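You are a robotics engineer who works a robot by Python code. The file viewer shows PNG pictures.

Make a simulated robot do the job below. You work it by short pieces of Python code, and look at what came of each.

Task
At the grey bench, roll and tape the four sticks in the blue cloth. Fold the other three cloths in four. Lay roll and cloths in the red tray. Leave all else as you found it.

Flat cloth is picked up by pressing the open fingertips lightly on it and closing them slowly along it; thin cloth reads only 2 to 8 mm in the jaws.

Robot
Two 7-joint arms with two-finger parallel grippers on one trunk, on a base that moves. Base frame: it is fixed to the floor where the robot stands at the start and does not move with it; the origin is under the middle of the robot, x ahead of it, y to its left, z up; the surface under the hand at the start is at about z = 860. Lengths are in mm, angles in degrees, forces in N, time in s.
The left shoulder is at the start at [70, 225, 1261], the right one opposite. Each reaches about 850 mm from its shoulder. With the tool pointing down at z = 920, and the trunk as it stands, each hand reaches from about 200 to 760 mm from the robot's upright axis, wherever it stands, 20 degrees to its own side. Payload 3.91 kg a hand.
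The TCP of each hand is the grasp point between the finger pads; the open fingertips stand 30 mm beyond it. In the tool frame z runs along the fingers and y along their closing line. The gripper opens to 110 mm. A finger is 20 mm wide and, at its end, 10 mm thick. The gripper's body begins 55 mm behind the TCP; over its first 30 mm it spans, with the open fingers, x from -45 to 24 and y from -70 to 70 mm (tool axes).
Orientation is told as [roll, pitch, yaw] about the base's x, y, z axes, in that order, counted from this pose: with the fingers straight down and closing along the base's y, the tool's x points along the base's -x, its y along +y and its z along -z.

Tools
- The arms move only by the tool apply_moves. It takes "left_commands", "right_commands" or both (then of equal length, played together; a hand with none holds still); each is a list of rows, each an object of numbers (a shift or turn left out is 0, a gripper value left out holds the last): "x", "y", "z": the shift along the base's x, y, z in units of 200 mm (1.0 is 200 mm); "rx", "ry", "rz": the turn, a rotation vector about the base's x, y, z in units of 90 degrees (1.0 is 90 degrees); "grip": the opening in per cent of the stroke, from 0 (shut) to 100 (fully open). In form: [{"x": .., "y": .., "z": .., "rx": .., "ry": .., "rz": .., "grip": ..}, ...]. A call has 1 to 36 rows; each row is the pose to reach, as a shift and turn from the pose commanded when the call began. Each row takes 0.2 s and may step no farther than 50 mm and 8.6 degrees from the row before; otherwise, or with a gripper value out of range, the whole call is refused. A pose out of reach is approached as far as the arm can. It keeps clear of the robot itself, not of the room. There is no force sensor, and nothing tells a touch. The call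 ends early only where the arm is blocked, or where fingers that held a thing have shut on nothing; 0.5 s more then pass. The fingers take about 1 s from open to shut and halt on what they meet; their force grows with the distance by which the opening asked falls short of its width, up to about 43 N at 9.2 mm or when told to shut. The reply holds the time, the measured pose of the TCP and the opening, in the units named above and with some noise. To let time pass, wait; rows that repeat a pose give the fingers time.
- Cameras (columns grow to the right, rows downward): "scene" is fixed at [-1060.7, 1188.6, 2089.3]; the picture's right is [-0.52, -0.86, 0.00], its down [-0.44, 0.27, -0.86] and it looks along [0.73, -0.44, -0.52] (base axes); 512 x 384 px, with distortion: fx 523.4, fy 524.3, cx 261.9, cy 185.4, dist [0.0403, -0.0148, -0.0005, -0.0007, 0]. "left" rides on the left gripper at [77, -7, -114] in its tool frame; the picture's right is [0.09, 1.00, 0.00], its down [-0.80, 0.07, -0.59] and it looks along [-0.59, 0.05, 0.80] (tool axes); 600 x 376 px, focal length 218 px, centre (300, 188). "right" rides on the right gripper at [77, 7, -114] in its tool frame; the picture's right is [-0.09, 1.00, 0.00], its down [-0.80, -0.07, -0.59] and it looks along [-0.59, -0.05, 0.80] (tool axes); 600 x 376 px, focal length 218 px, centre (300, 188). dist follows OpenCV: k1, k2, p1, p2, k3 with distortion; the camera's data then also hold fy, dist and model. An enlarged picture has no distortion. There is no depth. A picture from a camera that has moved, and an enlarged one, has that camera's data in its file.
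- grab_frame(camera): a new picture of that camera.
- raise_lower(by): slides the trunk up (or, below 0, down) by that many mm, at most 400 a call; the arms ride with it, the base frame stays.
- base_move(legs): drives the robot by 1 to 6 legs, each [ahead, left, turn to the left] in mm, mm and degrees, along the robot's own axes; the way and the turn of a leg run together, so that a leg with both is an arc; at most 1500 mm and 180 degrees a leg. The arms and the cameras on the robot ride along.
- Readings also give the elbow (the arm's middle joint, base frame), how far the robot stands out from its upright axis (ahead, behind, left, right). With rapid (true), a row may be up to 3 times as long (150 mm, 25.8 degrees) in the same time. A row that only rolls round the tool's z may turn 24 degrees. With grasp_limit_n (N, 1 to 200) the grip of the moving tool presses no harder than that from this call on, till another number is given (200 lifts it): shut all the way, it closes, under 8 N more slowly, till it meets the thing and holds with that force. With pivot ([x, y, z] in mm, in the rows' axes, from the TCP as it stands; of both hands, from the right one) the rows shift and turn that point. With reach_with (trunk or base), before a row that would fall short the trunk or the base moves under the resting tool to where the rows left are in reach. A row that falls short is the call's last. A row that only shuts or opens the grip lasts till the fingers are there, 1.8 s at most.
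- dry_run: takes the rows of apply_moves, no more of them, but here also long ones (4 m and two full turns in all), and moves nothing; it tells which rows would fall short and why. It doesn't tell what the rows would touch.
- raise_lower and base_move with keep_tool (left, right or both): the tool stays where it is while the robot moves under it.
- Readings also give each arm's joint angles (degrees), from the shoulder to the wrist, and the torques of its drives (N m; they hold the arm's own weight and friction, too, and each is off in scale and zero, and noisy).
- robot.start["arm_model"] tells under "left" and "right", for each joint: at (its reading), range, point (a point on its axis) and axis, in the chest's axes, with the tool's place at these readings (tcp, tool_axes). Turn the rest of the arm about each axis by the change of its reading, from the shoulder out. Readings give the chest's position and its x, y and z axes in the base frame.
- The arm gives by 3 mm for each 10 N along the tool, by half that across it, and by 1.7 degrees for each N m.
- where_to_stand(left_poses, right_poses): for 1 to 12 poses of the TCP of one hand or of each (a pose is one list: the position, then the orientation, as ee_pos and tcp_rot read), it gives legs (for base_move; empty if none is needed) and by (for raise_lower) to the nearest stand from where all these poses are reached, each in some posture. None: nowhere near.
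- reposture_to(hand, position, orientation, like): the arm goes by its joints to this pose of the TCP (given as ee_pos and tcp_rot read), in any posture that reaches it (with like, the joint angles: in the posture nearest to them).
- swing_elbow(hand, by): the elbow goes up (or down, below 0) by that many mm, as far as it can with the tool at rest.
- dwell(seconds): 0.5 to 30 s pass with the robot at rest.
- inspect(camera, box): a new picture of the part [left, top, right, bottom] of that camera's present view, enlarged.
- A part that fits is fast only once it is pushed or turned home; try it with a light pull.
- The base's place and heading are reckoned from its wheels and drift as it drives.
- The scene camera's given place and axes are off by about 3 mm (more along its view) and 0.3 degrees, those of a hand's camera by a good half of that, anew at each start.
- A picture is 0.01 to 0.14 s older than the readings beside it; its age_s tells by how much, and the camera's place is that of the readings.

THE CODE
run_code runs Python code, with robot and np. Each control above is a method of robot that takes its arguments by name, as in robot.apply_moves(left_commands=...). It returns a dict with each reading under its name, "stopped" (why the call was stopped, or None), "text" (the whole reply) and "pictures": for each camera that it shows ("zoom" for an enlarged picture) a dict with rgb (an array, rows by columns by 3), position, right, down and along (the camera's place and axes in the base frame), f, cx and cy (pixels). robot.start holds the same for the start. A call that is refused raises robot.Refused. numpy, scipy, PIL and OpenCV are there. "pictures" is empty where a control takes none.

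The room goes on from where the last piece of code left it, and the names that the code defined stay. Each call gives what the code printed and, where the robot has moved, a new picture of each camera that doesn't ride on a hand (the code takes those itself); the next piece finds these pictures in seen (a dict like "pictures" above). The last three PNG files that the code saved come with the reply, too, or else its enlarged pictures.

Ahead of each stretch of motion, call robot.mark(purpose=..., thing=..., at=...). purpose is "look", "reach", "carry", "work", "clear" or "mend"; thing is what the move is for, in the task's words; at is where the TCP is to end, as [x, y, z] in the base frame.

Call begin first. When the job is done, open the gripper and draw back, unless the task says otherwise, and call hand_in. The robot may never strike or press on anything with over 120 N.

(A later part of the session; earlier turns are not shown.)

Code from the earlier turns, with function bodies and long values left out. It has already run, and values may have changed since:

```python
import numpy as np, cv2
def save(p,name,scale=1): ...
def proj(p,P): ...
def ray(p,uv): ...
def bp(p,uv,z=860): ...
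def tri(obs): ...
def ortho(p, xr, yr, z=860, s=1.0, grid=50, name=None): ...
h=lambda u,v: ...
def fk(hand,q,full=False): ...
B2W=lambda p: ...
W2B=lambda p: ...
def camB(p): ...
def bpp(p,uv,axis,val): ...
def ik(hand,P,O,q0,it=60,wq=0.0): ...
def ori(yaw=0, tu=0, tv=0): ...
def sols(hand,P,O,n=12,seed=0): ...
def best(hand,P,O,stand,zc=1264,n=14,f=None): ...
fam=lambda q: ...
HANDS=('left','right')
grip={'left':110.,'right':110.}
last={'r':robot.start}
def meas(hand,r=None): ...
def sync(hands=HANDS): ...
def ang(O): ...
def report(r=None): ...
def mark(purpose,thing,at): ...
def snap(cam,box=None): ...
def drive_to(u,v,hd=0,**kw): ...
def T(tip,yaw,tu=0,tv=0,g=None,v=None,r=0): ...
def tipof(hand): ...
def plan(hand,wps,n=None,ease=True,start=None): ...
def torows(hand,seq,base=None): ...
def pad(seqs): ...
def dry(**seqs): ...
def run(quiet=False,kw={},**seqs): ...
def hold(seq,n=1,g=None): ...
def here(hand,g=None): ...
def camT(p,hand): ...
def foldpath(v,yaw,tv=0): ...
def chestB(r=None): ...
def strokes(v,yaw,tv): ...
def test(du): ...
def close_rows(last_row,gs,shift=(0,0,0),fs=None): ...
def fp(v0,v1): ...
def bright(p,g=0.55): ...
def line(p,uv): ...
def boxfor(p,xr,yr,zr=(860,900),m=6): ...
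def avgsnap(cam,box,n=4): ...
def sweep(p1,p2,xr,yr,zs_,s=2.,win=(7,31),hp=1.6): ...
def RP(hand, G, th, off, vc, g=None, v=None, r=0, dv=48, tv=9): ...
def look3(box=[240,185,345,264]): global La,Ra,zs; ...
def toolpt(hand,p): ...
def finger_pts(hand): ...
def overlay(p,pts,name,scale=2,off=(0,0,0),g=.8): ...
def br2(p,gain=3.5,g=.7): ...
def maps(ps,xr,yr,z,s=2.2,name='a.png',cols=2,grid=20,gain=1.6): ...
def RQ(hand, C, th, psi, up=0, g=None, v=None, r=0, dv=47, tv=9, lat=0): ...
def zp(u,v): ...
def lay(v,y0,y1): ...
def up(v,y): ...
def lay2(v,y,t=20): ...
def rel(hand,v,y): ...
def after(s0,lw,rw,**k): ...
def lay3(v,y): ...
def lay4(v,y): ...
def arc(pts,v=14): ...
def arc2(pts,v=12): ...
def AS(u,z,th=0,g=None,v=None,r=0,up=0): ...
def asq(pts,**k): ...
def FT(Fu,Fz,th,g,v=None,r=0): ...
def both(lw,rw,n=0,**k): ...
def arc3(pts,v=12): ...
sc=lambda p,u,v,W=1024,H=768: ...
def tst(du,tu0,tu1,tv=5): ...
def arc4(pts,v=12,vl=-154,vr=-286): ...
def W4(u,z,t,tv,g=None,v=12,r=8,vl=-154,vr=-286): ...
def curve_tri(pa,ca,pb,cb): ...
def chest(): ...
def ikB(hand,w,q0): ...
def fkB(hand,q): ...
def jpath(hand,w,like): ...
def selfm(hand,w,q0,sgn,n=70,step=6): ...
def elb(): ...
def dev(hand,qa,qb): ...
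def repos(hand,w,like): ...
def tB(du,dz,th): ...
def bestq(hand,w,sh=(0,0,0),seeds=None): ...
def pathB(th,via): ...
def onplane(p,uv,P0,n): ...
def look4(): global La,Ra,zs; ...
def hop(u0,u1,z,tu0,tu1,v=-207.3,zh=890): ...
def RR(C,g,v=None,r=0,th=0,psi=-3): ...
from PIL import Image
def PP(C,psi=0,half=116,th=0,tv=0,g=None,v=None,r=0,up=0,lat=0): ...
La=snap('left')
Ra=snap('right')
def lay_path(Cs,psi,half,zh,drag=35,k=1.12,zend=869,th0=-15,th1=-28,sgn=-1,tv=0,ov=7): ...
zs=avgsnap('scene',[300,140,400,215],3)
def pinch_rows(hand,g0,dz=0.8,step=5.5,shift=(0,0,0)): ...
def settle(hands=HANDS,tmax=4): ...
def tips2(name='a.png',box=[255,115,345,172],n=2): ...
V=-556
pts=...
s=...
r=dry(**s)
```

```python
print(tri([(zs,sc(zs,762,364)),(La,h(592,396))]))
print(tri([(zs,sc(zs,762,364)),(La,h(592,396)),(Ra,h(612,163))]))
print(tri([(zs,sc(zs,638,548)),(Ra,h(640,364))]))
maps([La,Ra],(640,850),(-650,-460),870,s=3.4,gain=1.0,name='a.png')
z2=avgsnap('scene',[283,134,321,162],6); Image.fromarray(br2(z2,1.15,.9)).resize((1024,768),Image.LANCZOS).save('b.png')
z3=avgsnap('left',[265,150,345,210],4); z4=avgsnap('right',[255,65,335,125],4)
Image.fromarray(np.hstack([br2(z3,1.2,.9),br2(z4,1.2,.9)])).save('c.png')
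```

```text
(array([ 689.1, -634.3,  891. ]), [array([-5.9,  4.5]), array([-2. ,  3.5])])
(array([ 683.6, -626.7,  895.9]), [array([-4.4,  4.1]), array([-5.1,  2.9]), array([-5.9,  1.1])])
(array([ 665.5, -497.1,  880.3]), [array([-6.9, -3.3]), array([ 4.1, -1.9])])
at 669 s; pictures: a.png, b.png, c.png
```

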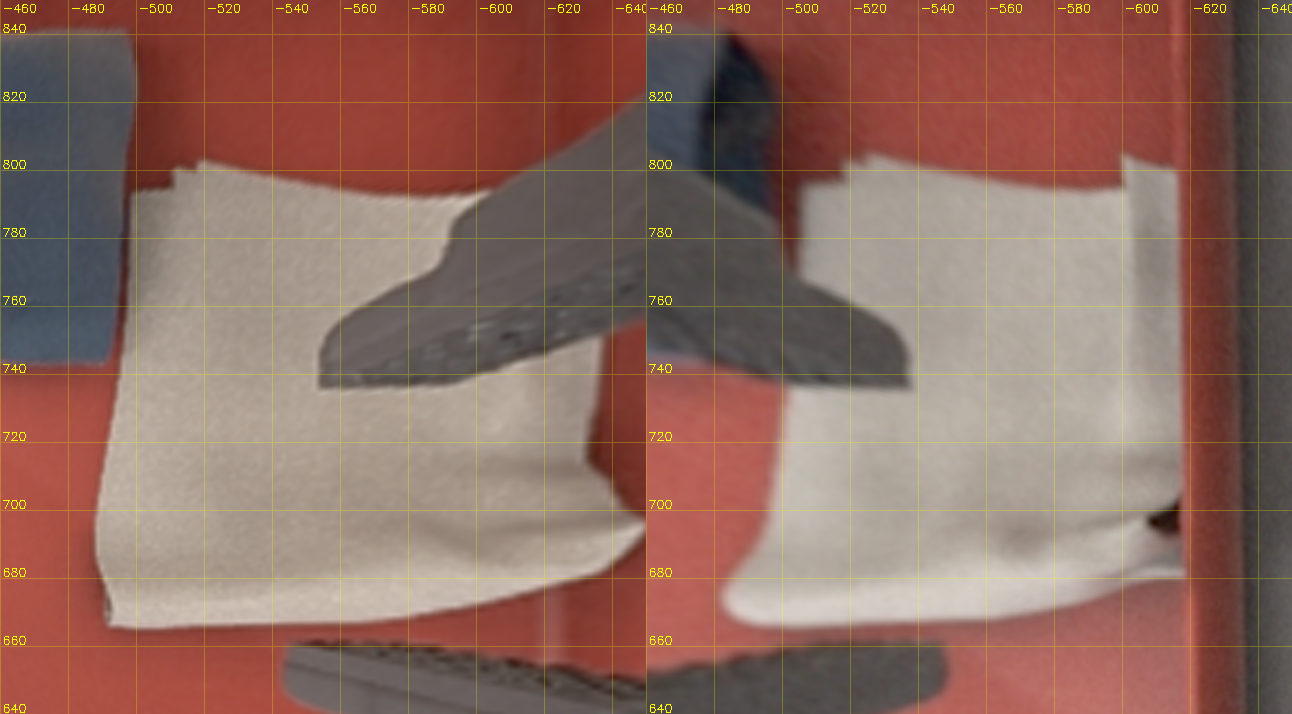

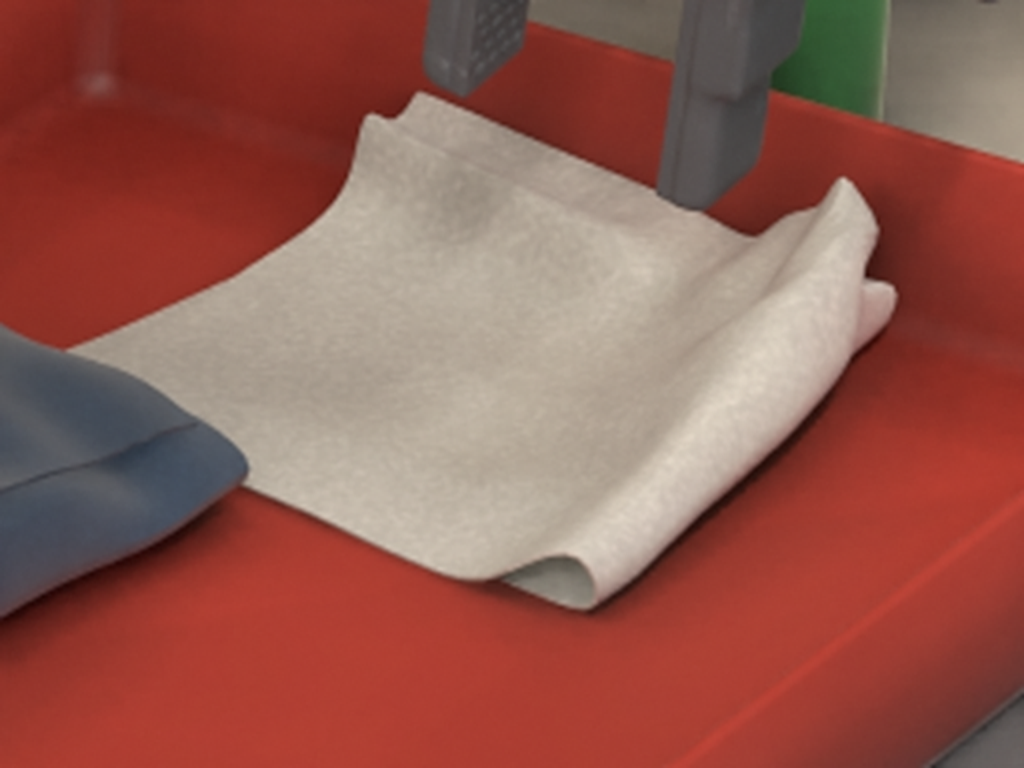

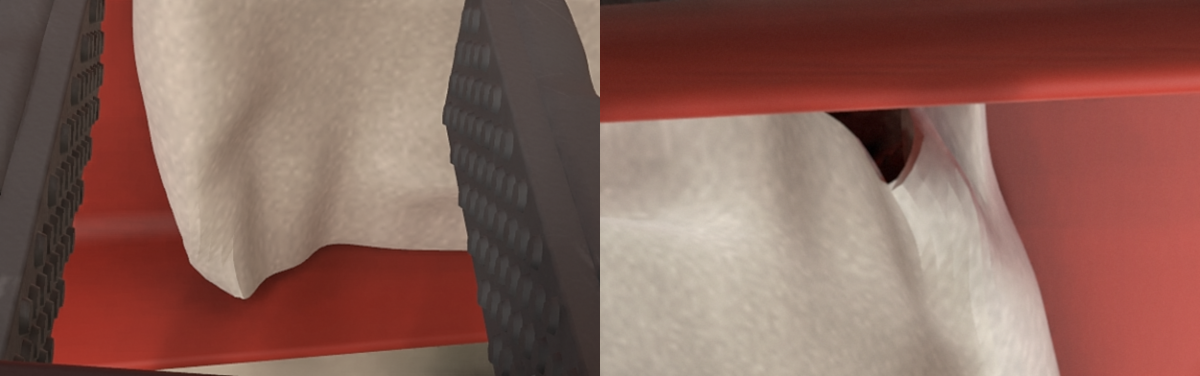

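```python
mark('work','white cloth',[680,-611,901])
s=plan('right',[T([708,-609,918],90,-6,-4,g=0,r=15),T([709,-610,886],90,-6,-4,v=16,r=8),T([686,-610,879],90,-6,-4,v=10,r=4),T([682,-610,870.5],90,-6,-4,v=5)])
s=hold(s,2); s=s+plan('right',[T([678,-608,900],90,-6,-4,v=14,r=8),T([670,-598,958],90,-8,-9,g=30)],start=s[-1])
r=dry(right=s)
if 'every row' in r['text']:
    try: run(right=s)
    except RuntimeError: pass
look3([255,112,335,172])
z2=avgsnap('scene',[283,134,321,162],6); Image.fromarray(br2(z2,1.15,.9)).resize((1024,768),Image.LANCZOS).save('c.png')
```

```text
16 rows: every row is in reach
t 672.9 stopped None
left [ 669.9 -493.4  991.6] [-90.2 -10.    9.1] err [-1.  -0.1  0.4] w 40.4 q [  93.   15. -110.   88.  -60.   -4.   72.]
right [ 665.4 -603.1  987.4] [90.  -8.1 -9. ] err [-0.5 -0.4  0.1] w 30.0 q [  95.   36. -113.   98.  -58.   -2.   61.]
stand [ 157.2 -480.5] -0.2 chest z 1335.6
at 673 s; pictures: scene, a.png, b.png, c.png
```

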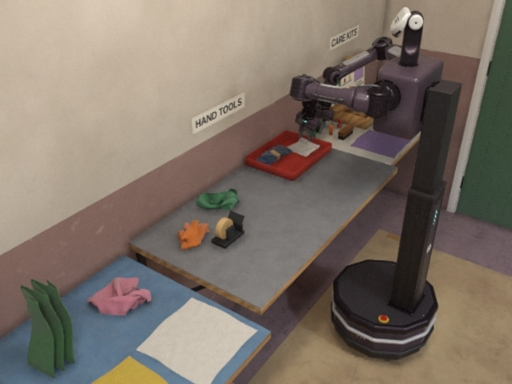

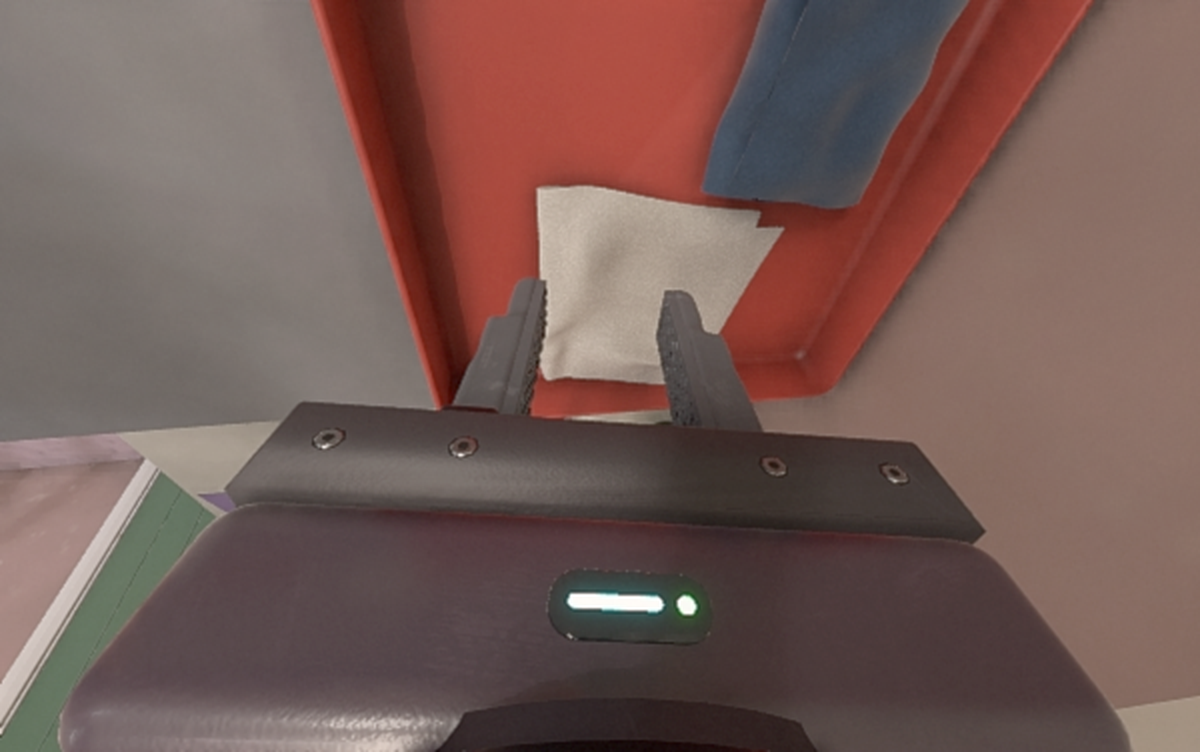

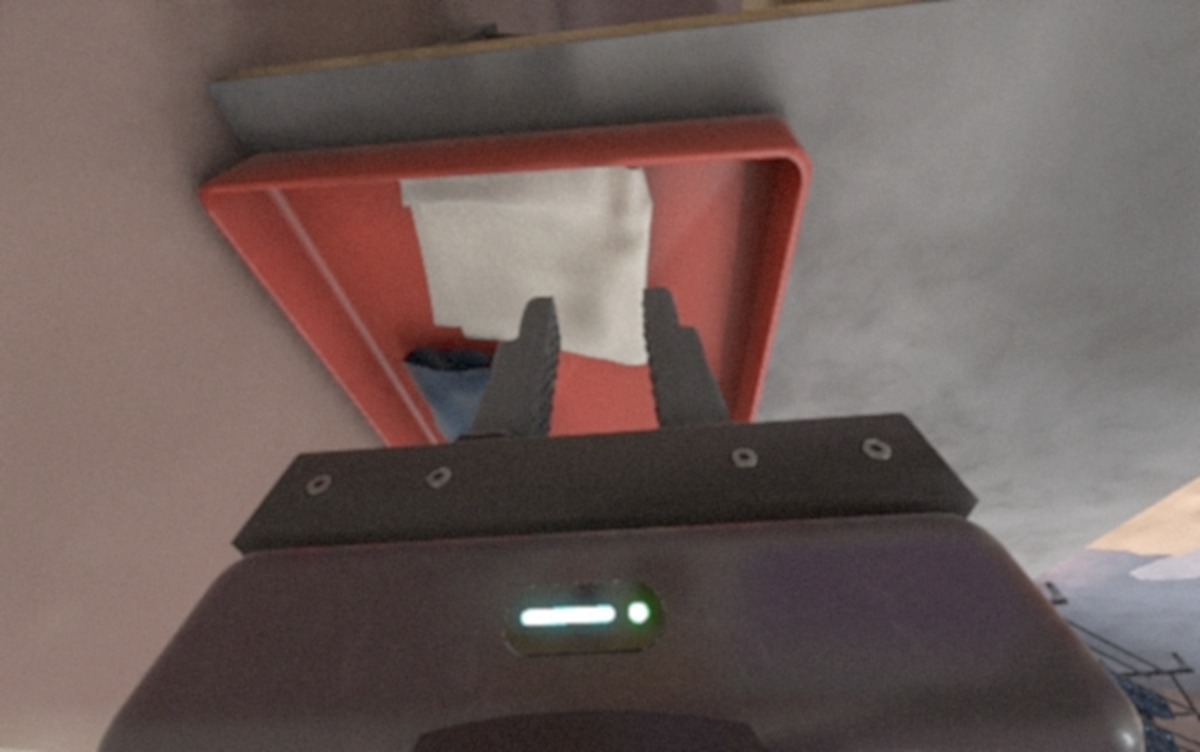

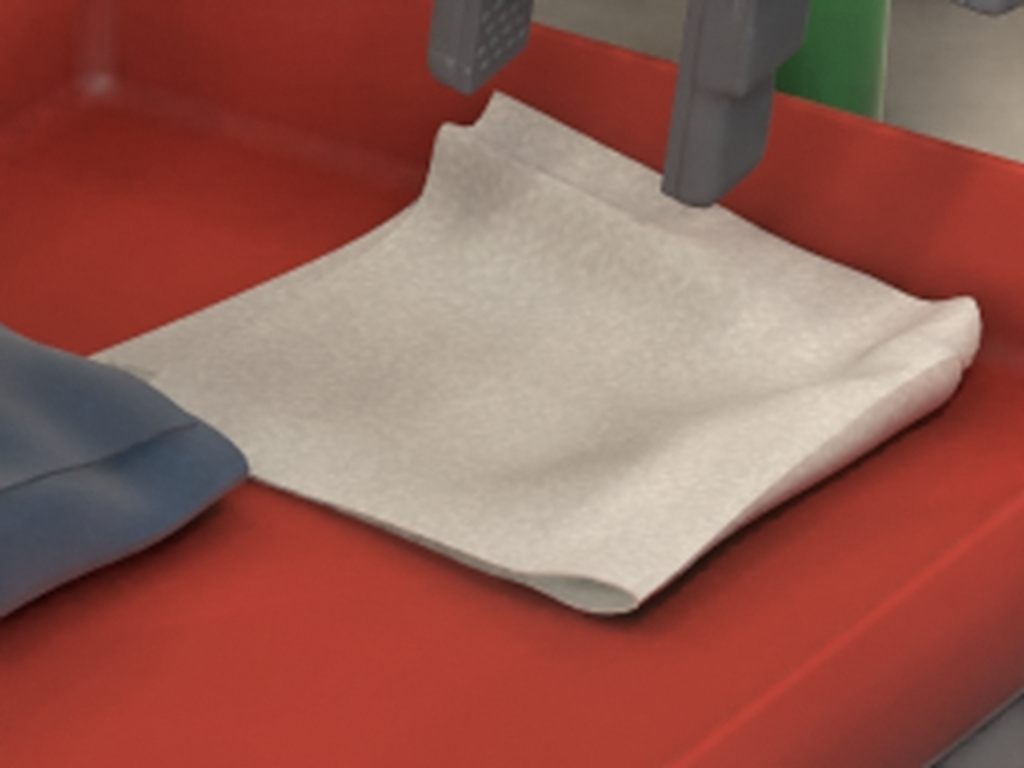

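```python
maps([La,Ra],(640,850),(-650,-460),868,s=3.4,gain=1.0,name='a.png')
zg=avgsnap('scene',[190,178,246,220],8); Image.fromarray(br2(zg,1.5,.7)).resize((1024,768),Image.LANCZOS).save('b.png')
zo=avgsnap('scene',[170,212,226,254],8); Image.fromarray(br2(zo,1.1,.9)).resize((1024,768),Image.LANCZOS).save('c.png')
```

```text
at 673 s; pictures: a.png, b.png, c.png
```

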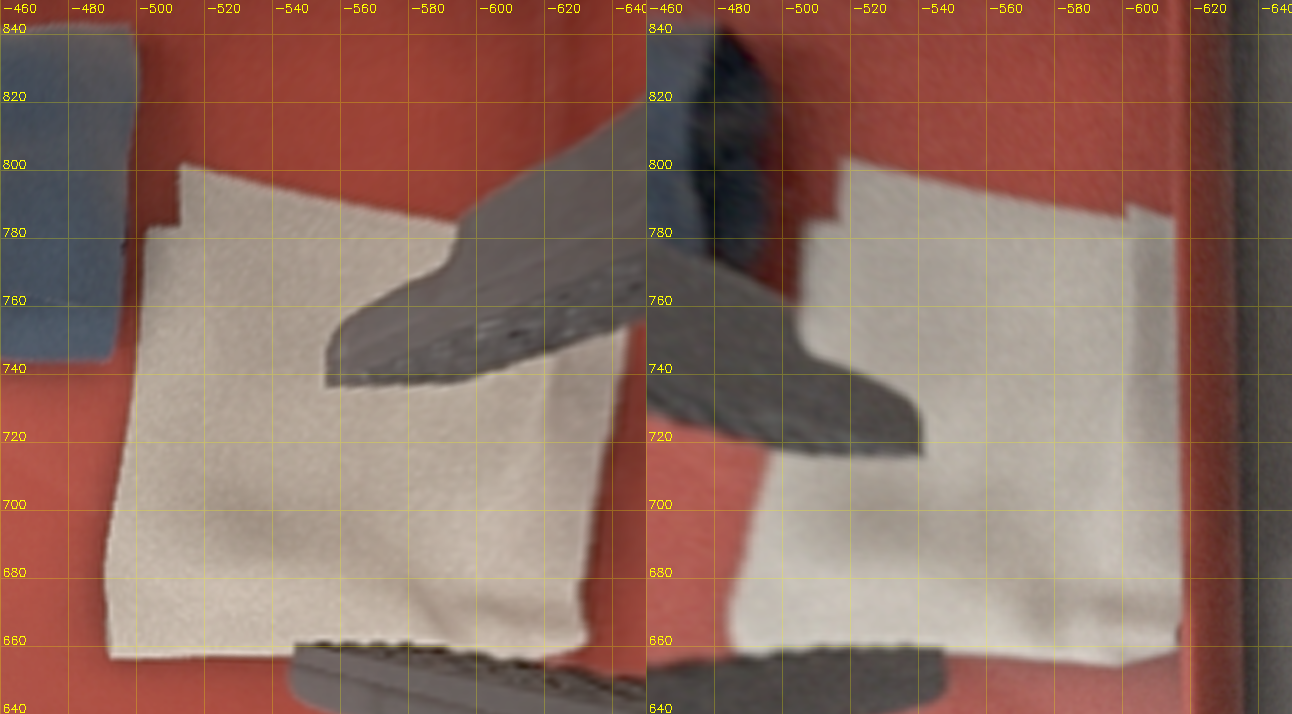

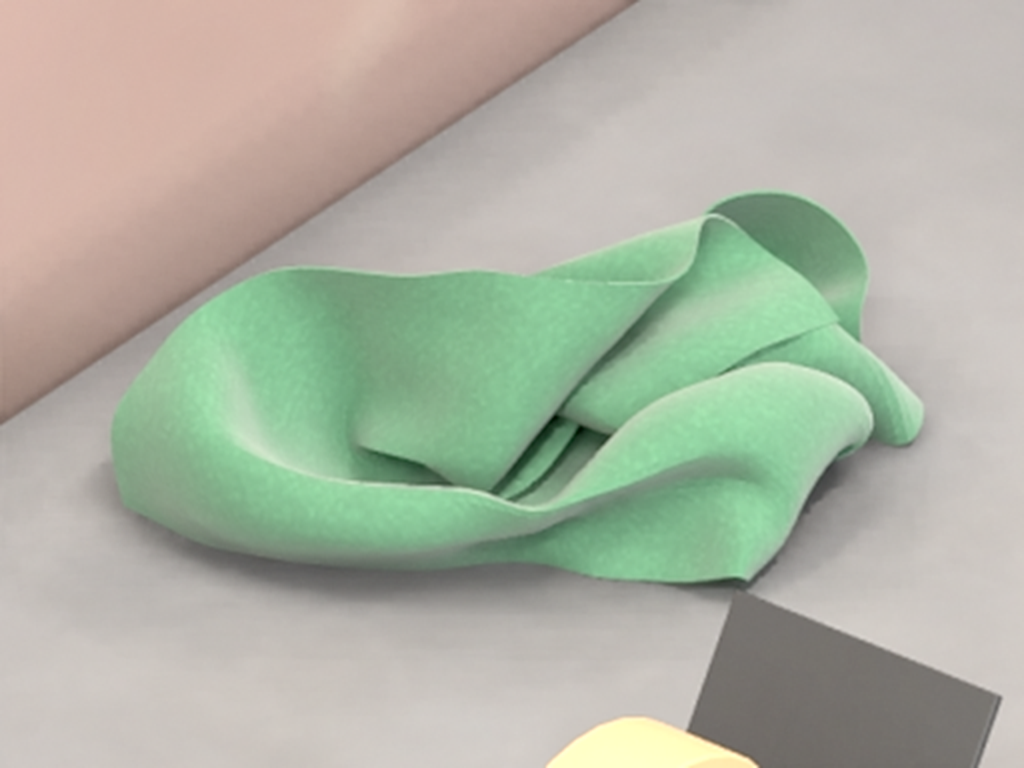

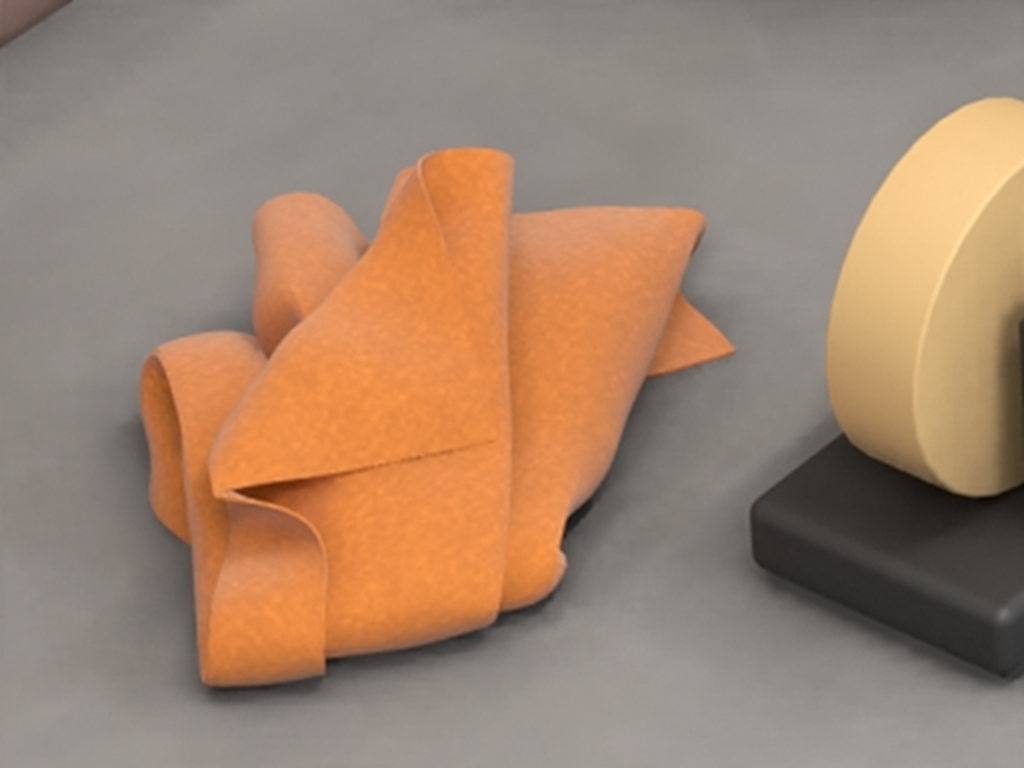

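```python
mark('reach','green cloth',[675,60,990])
drive_to(170,75)
GB=[170,160,262,229]
look3(GB)
```

```text
t 676.4 stopped None
left [681.5  71.1 991. ] [-89.8 -10.    9. ] err [0. 0. 0.] w 40.4 q [  92.   15. -110.   87.  -59.   -4.   72.]
right [677.5 -38.6 987. ] [90.4 -8.  -9.1] err [0. 0. 0.] w 30.0 q [  95.   36. -113.   98.  -58.   -2.   61.]
stand [168.4  75.6] 0.6 chest z 1335.6
at 676 s; pictures: scene, a.png, b.png, c.png
```

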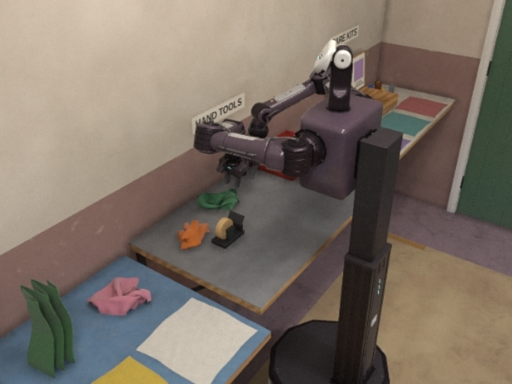

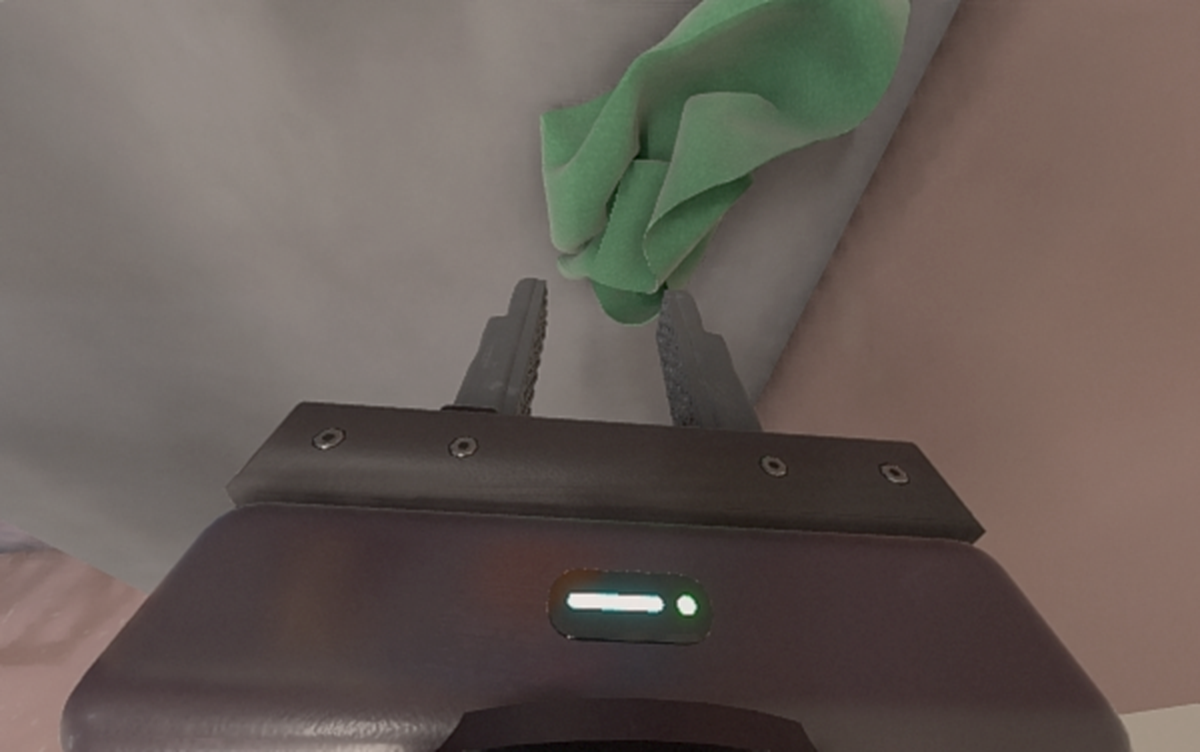

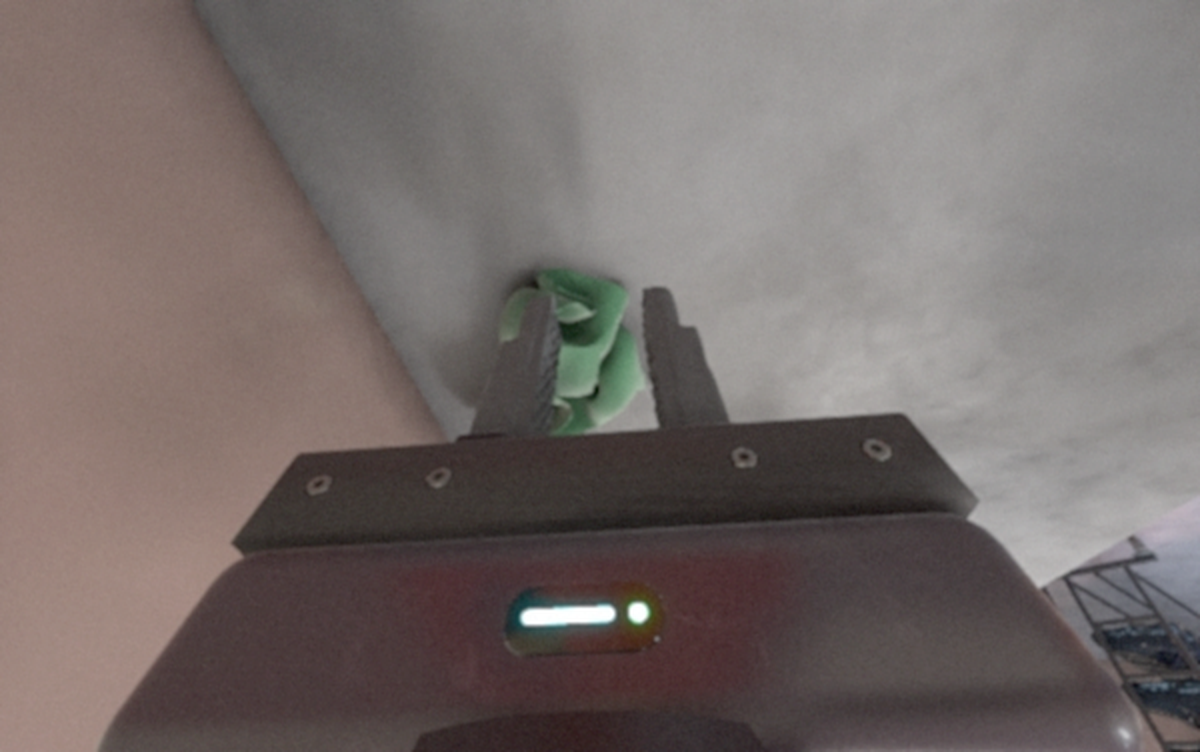

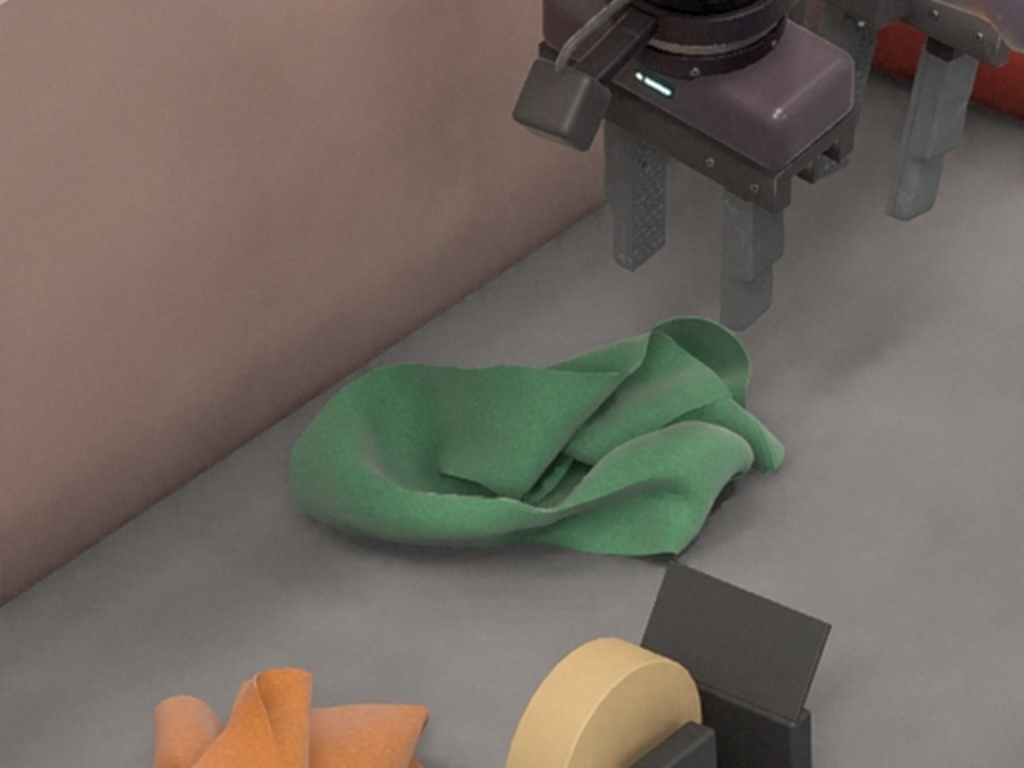

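```python
gl=avgsnap('left',[250,60,400,170],8); Image.fromarray(br2(gl,1.6,.7)).resize((1200,752),Image.LANCZOS).save('a.png')
gr=avgsnap('right',[235,125,355,220],8); Image.fromarray(br2(gr,1.5,.7)).resize((1200,752),Image.LANCZOS).save('b.png')
gl2=avgsnap('left',[255,0,465,130],8); Image.fromarray(br2(gl2,1.6,.7)).resize((1200,752),Image.LANCZOS).save('c.png')
```

```text
at 676 s; pictures: a.png, b.png, c.png
```

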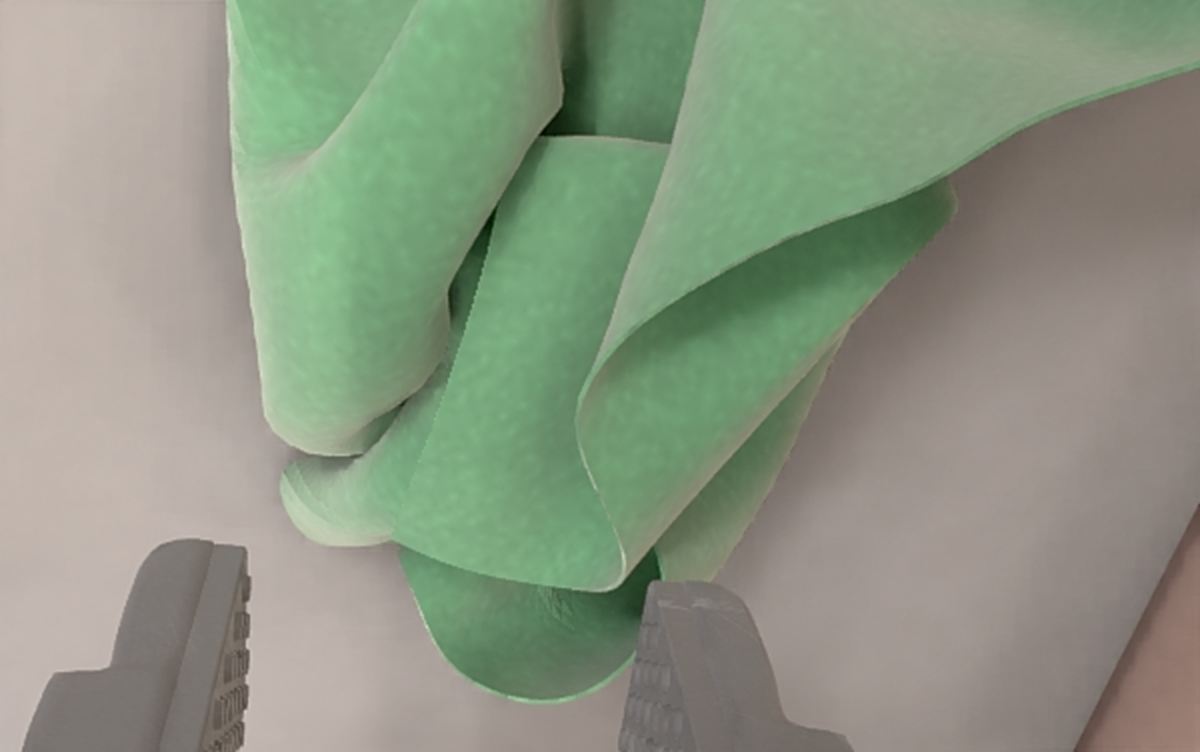

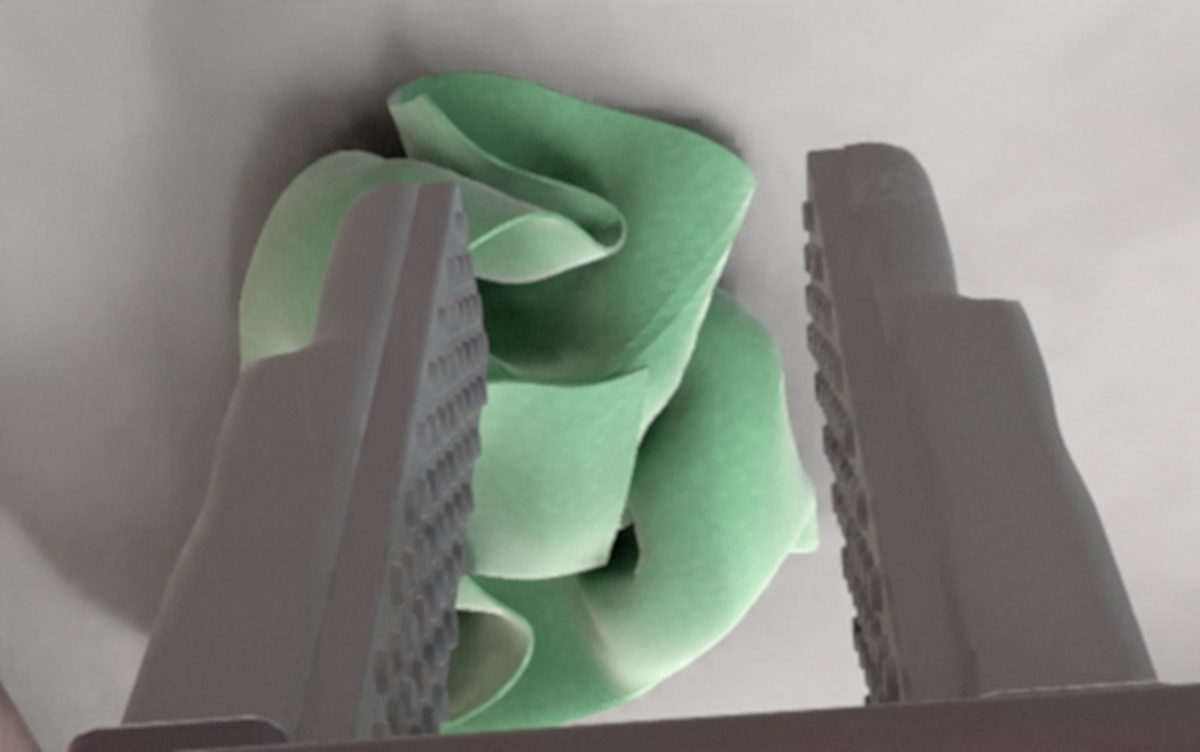

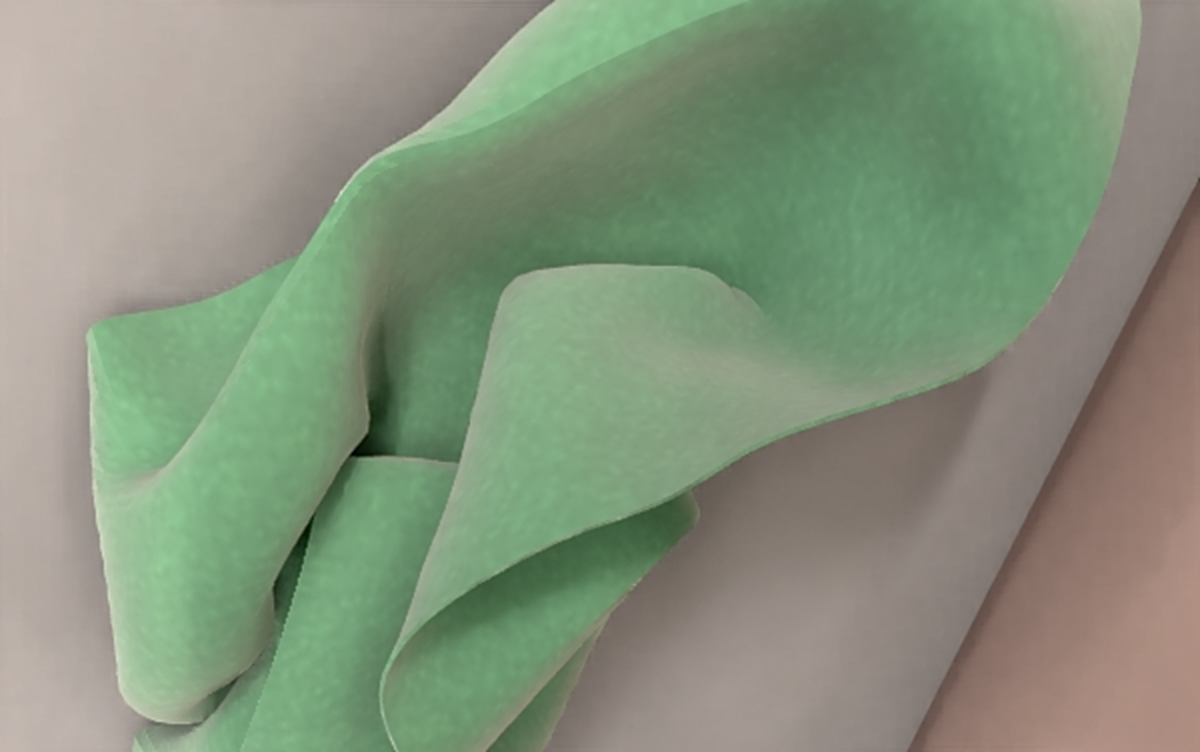

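```python
L_=lambda p,a,b: sc(p,a,b,1200,752)
print('A LR',tri([(gl,L_(gl,393,540)),(gr,L_(gr,648,370))]))
print('A LRS',tri([(gl,L_(gl,393,540)),(gr,L_(gr,648,370)),(zg,sc(zg,836,322))]))
print('A2 (hem2 at fold)',tri([(gl,L_(gl,540,138)),(gr,L_(gr,610,562))]))
print('peak',tri([(gl,L_(gl,620,587)),(zg,sc(zg,710,213))]))
print('near tip',tri([(gl2,L_(gl2,90,330)),(zg,sc(zg,745,580))]),bp(gl2,L_(gl2,90,330),862),bp(zg,sc(zg,745,580),862))
print('B',[bp(zg,sc(zg,125,505),z) for z in (861,875,890)])
for p in ((115,420),(200,310),(290,266)): print(p,[bp(zg,sc(zg,*p),z).round() for z in (880,900,920)])
for p in ((1135,0),(1100,200),(1000,350),(800,430)): print(p,[bp(gl2,L_(gl2,*p),z).round() for z in (880,900,920)])
zb=avgsnap('scene',[192,190,216,214],12); Image.fromarray(br2(zb,1.6,.7)).resize((1024,768),Image.LANCZOS).save('a.png')
def drawray(img,p,pr,uv,W,H,zr=(860,930),col=(255,0,0)):
    from PIL import ImageDraw
    d=ImageDraw.Draw(img); hh,ww=p['rgb'].shape[:2]
    for z in range(zr[0],zr[1]+1,10):
        q=proj(p,bp(pr,uv,z)); x,y=(q[0]+.5)*W/ww,(q[1]+.5)*H/hh; d.ellipse([x-3,y-3,x+3,y+3],fill=col); d.text((x+4,y),str(z),fill=col)
im=Image.fromarray(br2(zg,1.5,.7)).resize((1024,768),Image.LANCZOS)
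for p,c in (((1135,0),(255,0,0)),((1100,200),(0,0,255)),((1000,350),(255,0,255)),((750,0),(0,0,0)),((400,145),(255,255,0))): drawray(im,zg,gl2,L_(gl2,*p),1024,768,col=c)
im.save('b.png')
```

```text
A LR (array([693.7,  37.1, 895.3]), [array([-1.3, -0.1]), array([-1.3,  0.2])])
A LRS (array([691.6,  33.7, 899.1]), [array([-7. , 16.3]), array([ 3.1, -0. ]), array([-10.9,   6.3])])
A2 (hem2 at fold) (array([708.6,  93. , 884.5]), [array([-10.4,  -1.2]), array([-7.8,  1.3])])
peak (array([717.2,  46.2, 927.6]), [array([-11.5,  13. ]), array([-9.8,  3.6])])
near tip (array([666.5, 102.8, 876.3]), [array([-13. ,  14.4]), array([-12.5,   2.7])]) [671.4 103.1 862. ] [676.8  81.2 862. ]
B [array([816. , 137.8, 861. ]), array([801.1, 153.5, 875. ]), array([785.3, 170.4, 890. ])]
(115, 420) [array([822., 133., 880.]), array([800., 156., 900.]), array([778., 179., 920.])]
(200, 310) [array([837.,  85., 880.]), array([815., 108., 900.]), array([793., 132., 920.])]
(290, 266) [array([832.,  57., 880.]), array([810.,  81., 900.]), array([789., 106., 920.])]
(1135, 0) [array([818., 157., 880.]), array([802., 158., 900.]), array([787., 158., 920.])]
(1100, 200) [array([827., 134., 880.]), array([811., 137., 900.]), array([795., 140., 920.])]
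(1000, 350) [array([822., 112., 880.]), array([806., 117., 900.]), array([790., 122., 920.])]
(800, 430) [array([791.,  99., 880.]), array([778., 105., 900.]), array([765., 111., 920.])]
Traceback (most recent call last):
  File "code267", line 17, in <module>
    for p,c in (((1135,0),(255,0,0)),((1100,200),(0,0,255)),((1000,350),(255,0,255)),((750,0),(0,0,0)),((400,145),(255,255,0))): drawray(im,zg,gl2,L_(gl2,*p),1024,768,col=c)
                                                                                                                                 ~~~~~~~^^^^^^^^^^^^^^^^^^^^^^^^^^^^^^^^^^^^^
  File "code267", line 15, in drawray
    q=proj(p,bp(pr,uv,z)); x,y=(q[0]+.5)*W/ww,(q[1]+.5)*H/hh; d.ellipse([x-3,y-3,x+3,y+3],fill=col); d.text((x+4,y),str(z),fill=col)
                                               ~^^^
IndexError: index 1 is out of bounds for axis 0 with size 1
at 676 s; pictures: a.png
```

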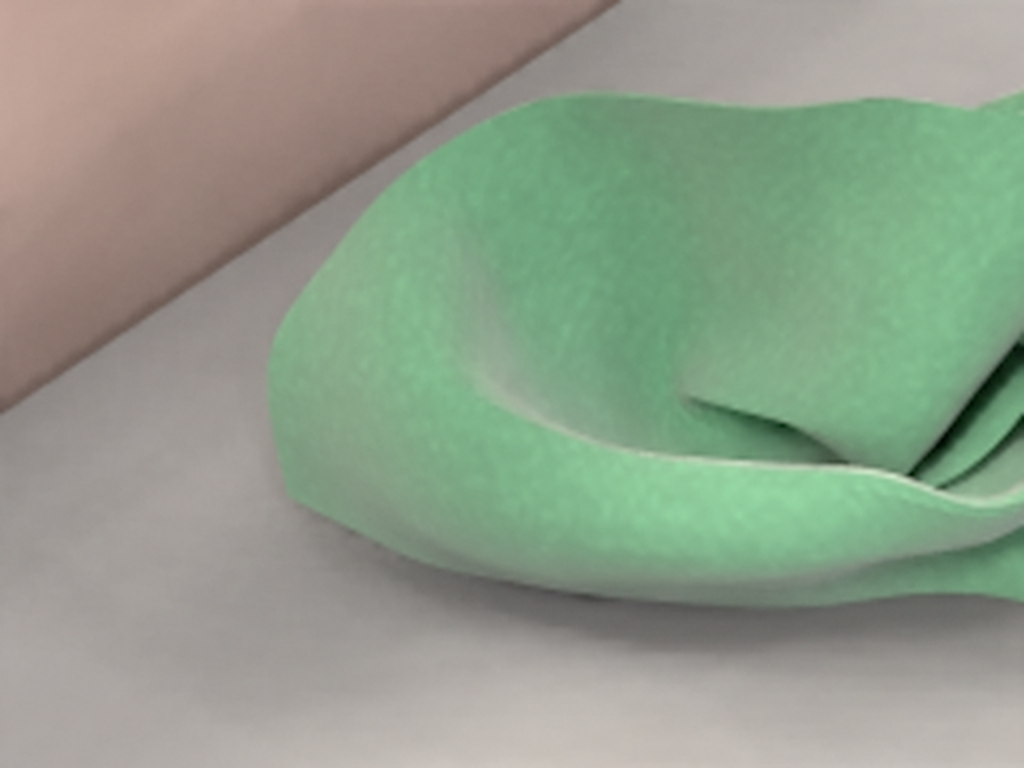

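```python
def curve_tri(p1,pts1,p2,pts2,n=60):
    pts2=np.array(pts2,float); t=np.linspace(0,len(pts2)-1,n*len(pts2)); Q=np.stack([np.interp(t,np.arange(len(pts2)),pts2[:,i]) for i in range(2)],1)
    out=[]
    for a in pts1:
        best=None
        for q in Q[::3]:
            X,e=tri([(p1,a),(p2,q)]); er=np.linalg.norm(e[0])
            if best is None or er<best[0]: best=(er,X)
        out.append((best[1],round(best[0],1)))
    return out
print(curve_tri(gl,[L_(gl,*p) for p in ((400,543),(440,558),(480,570),(520,580),(560,587),(600,590))],gr,[L_(gr,*p) for p in ((648,370),(610,379),(570,385),(530,383),(490,380),(450,378))]))
# arch hem
print(curve_tri(gl,[L_(gl,*p) for p in ((420,610),(460,675),(540,702),(600,685))],gr,[L_(gr,*p) for p in ((755,180),(700,135),(600,110),(540,85),(460,72),(395,95))]))
print('lower fold tip',tri([(gl,L_(gl,283,490)),(gr,L_(gr,755,182))]))
# scene offset from the fingertips
Pl,Ol=meas('left')[:2]; w=last['r']['left_grip_width']
zf=avgsnap('scene',[218,170,262,203],4); im=Image.fromarray(br2(zf,1.4,.8)).resize((1024,768),Image.LANCZOS)
from PIL import ImageDraw
def mk(im,p,X,col=(255,0,0),r=3):
    W,H=im.size; hh,ww=p['rgb'].shape[:2]; q=np.ravel(proj(p,X)); x,y=(q[0]+.5)*W/ww,(q[1]+.5)*H/hh; ImageDraw.Draw(im).ellipse([x-r,y-r,x+r,y+r],fill=col); return x,y
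for k in HANDS:
    P,O=meas(k)[:2]; w=last['r'][k+'_grip_width']
    for sy in (-1,1):
        for dx in (-10,10):
            for dy in (0,10): mk(im,zf,P+O@np.array([dx,sy*(w/2+dy),30]))
im.save('a.png')
```

```text
[(array([695.1,  37. , 896.1]), np.float64(0.0)), (array([700.9,  36.2, 899.1]), np.float64(0.1)), (array([707. ,  35.2, 901. ]), np.float64(0.0)), (array([713.3,  34. , 902. ]), np.float64(0.1)), (array([719.6,  33. , 902.7]), np.float64(0.1)), (array([723.5,  33.3, 903.2]), np.float64(7.8))]
[(array([704.8,   6.2, 871. ]), np.float64(0.2)), (array([711.8,  -2.3, 879.3]), np.float64(0.1)), (array([725.7,  -4.2, 885.4]), np.float64(0.2)), (array([732.2,  -1.3, 883.1]), np.float64(13.1))]
lower fold tip (array([679.9,  26.2, 863.1]), [array([-1.2, -0.1]), array([-1.1,  0.1])])
at 676 s; pictures: a.png
```

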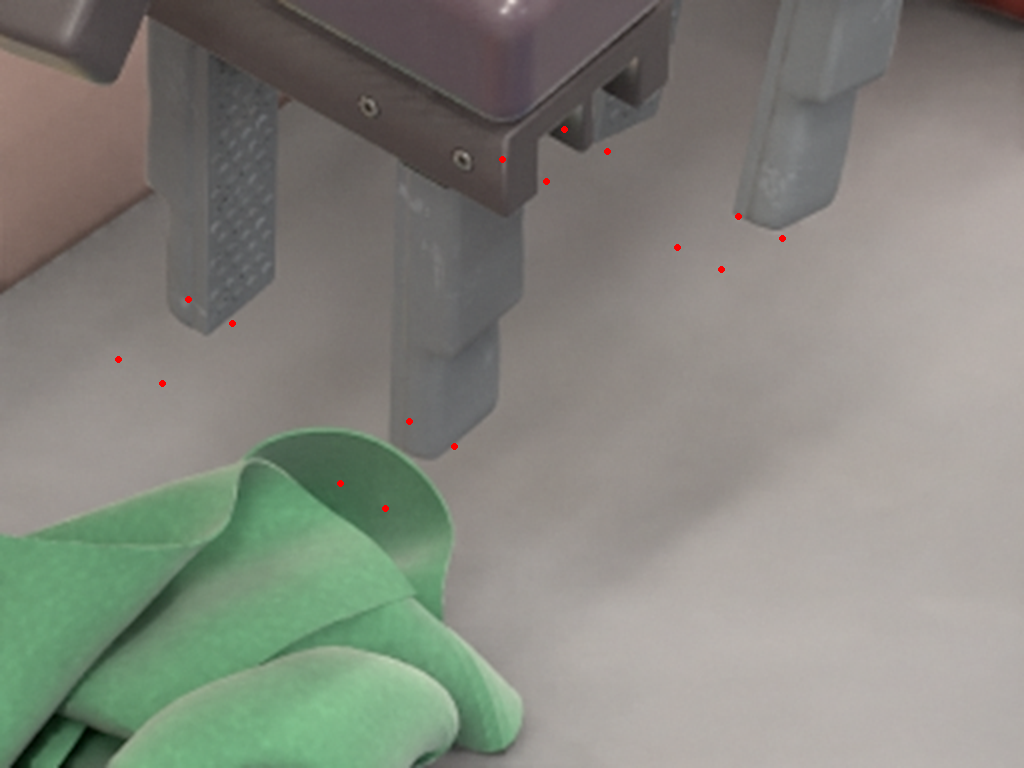

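```python
SO=np.array([-1.6,14.4,0.])
def so(p,off=None):
    q=dict(p); o=SO if off is None else np.array(off); q['position']=np.array(p['position'],float)+(B2W(o)-B2W([0,0,0])); return q
zg_=so(zg)
print('A',tri([(gl,L_(gl,393,540)),(gr,L_(gr,648,370)),(zg_,sc(zg,836,322))]))
print('U1',tri([(gl,L_(gl,622,575)),(zg_,sc(zg,710,213))]))
print('U2',tri([(gl,L_(gl,582,400)),(zg_,sc(zg,672,280))]))
E=np.array([703,35.8,899.8]); ax=np.array([0,.5,-.866]); cl=np.array([0,.866,.5])
G=E+14*ax+10*cl; pre=G-45*ax
mark('reach','green cloth',G-30*ax)
s=both([T([685,150,990],-90,-8,9,g=40,r=30),T([685,185,995],-90,-5,5,g=40)],[T([690,-25,965],50,-4,-16,g=30,r=25),T(pre,0,0,-30,g=30)])
r=dry(**s)
if 'every row' in r['text']: run(**s)
look3(GB)
```

```text
A (array([691.9,  35.4, 895. ]), [array([-7.7,  4.2]), array([ 4.4, -4.9]), array([-9.4, -1.4])])
U1 (array([723. ,  40.4, 914.5]), [array([-7.6,  8.3]), array([-6.8,  2.4])])
U2 (array([711.8,  68.8, 915. ]), [array([-8.7,  8. ]), array([-6.7,  1.5])])
13 rows: every row is in reach
t 679.4 stopped None
left [ 682.1  189.4 1025.1] [-89.8  -5.    5.2] err [-0.3  1.8  0.3] w 40.4 q [ 100.   30. -112.   95.  -66.    4.   64.]
right [702.3  15.6 957.9] [  0.2   0.4 -30. ] err [-0.7  1.7  0.3] w 30.0 q [ 74.  35. -92.  80. -56.  11. 134.]
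stand [168.4  75.6] 0.6 chest z 1334.2
at 679 s; pictures: scene, a.png, b.png, c.png
```

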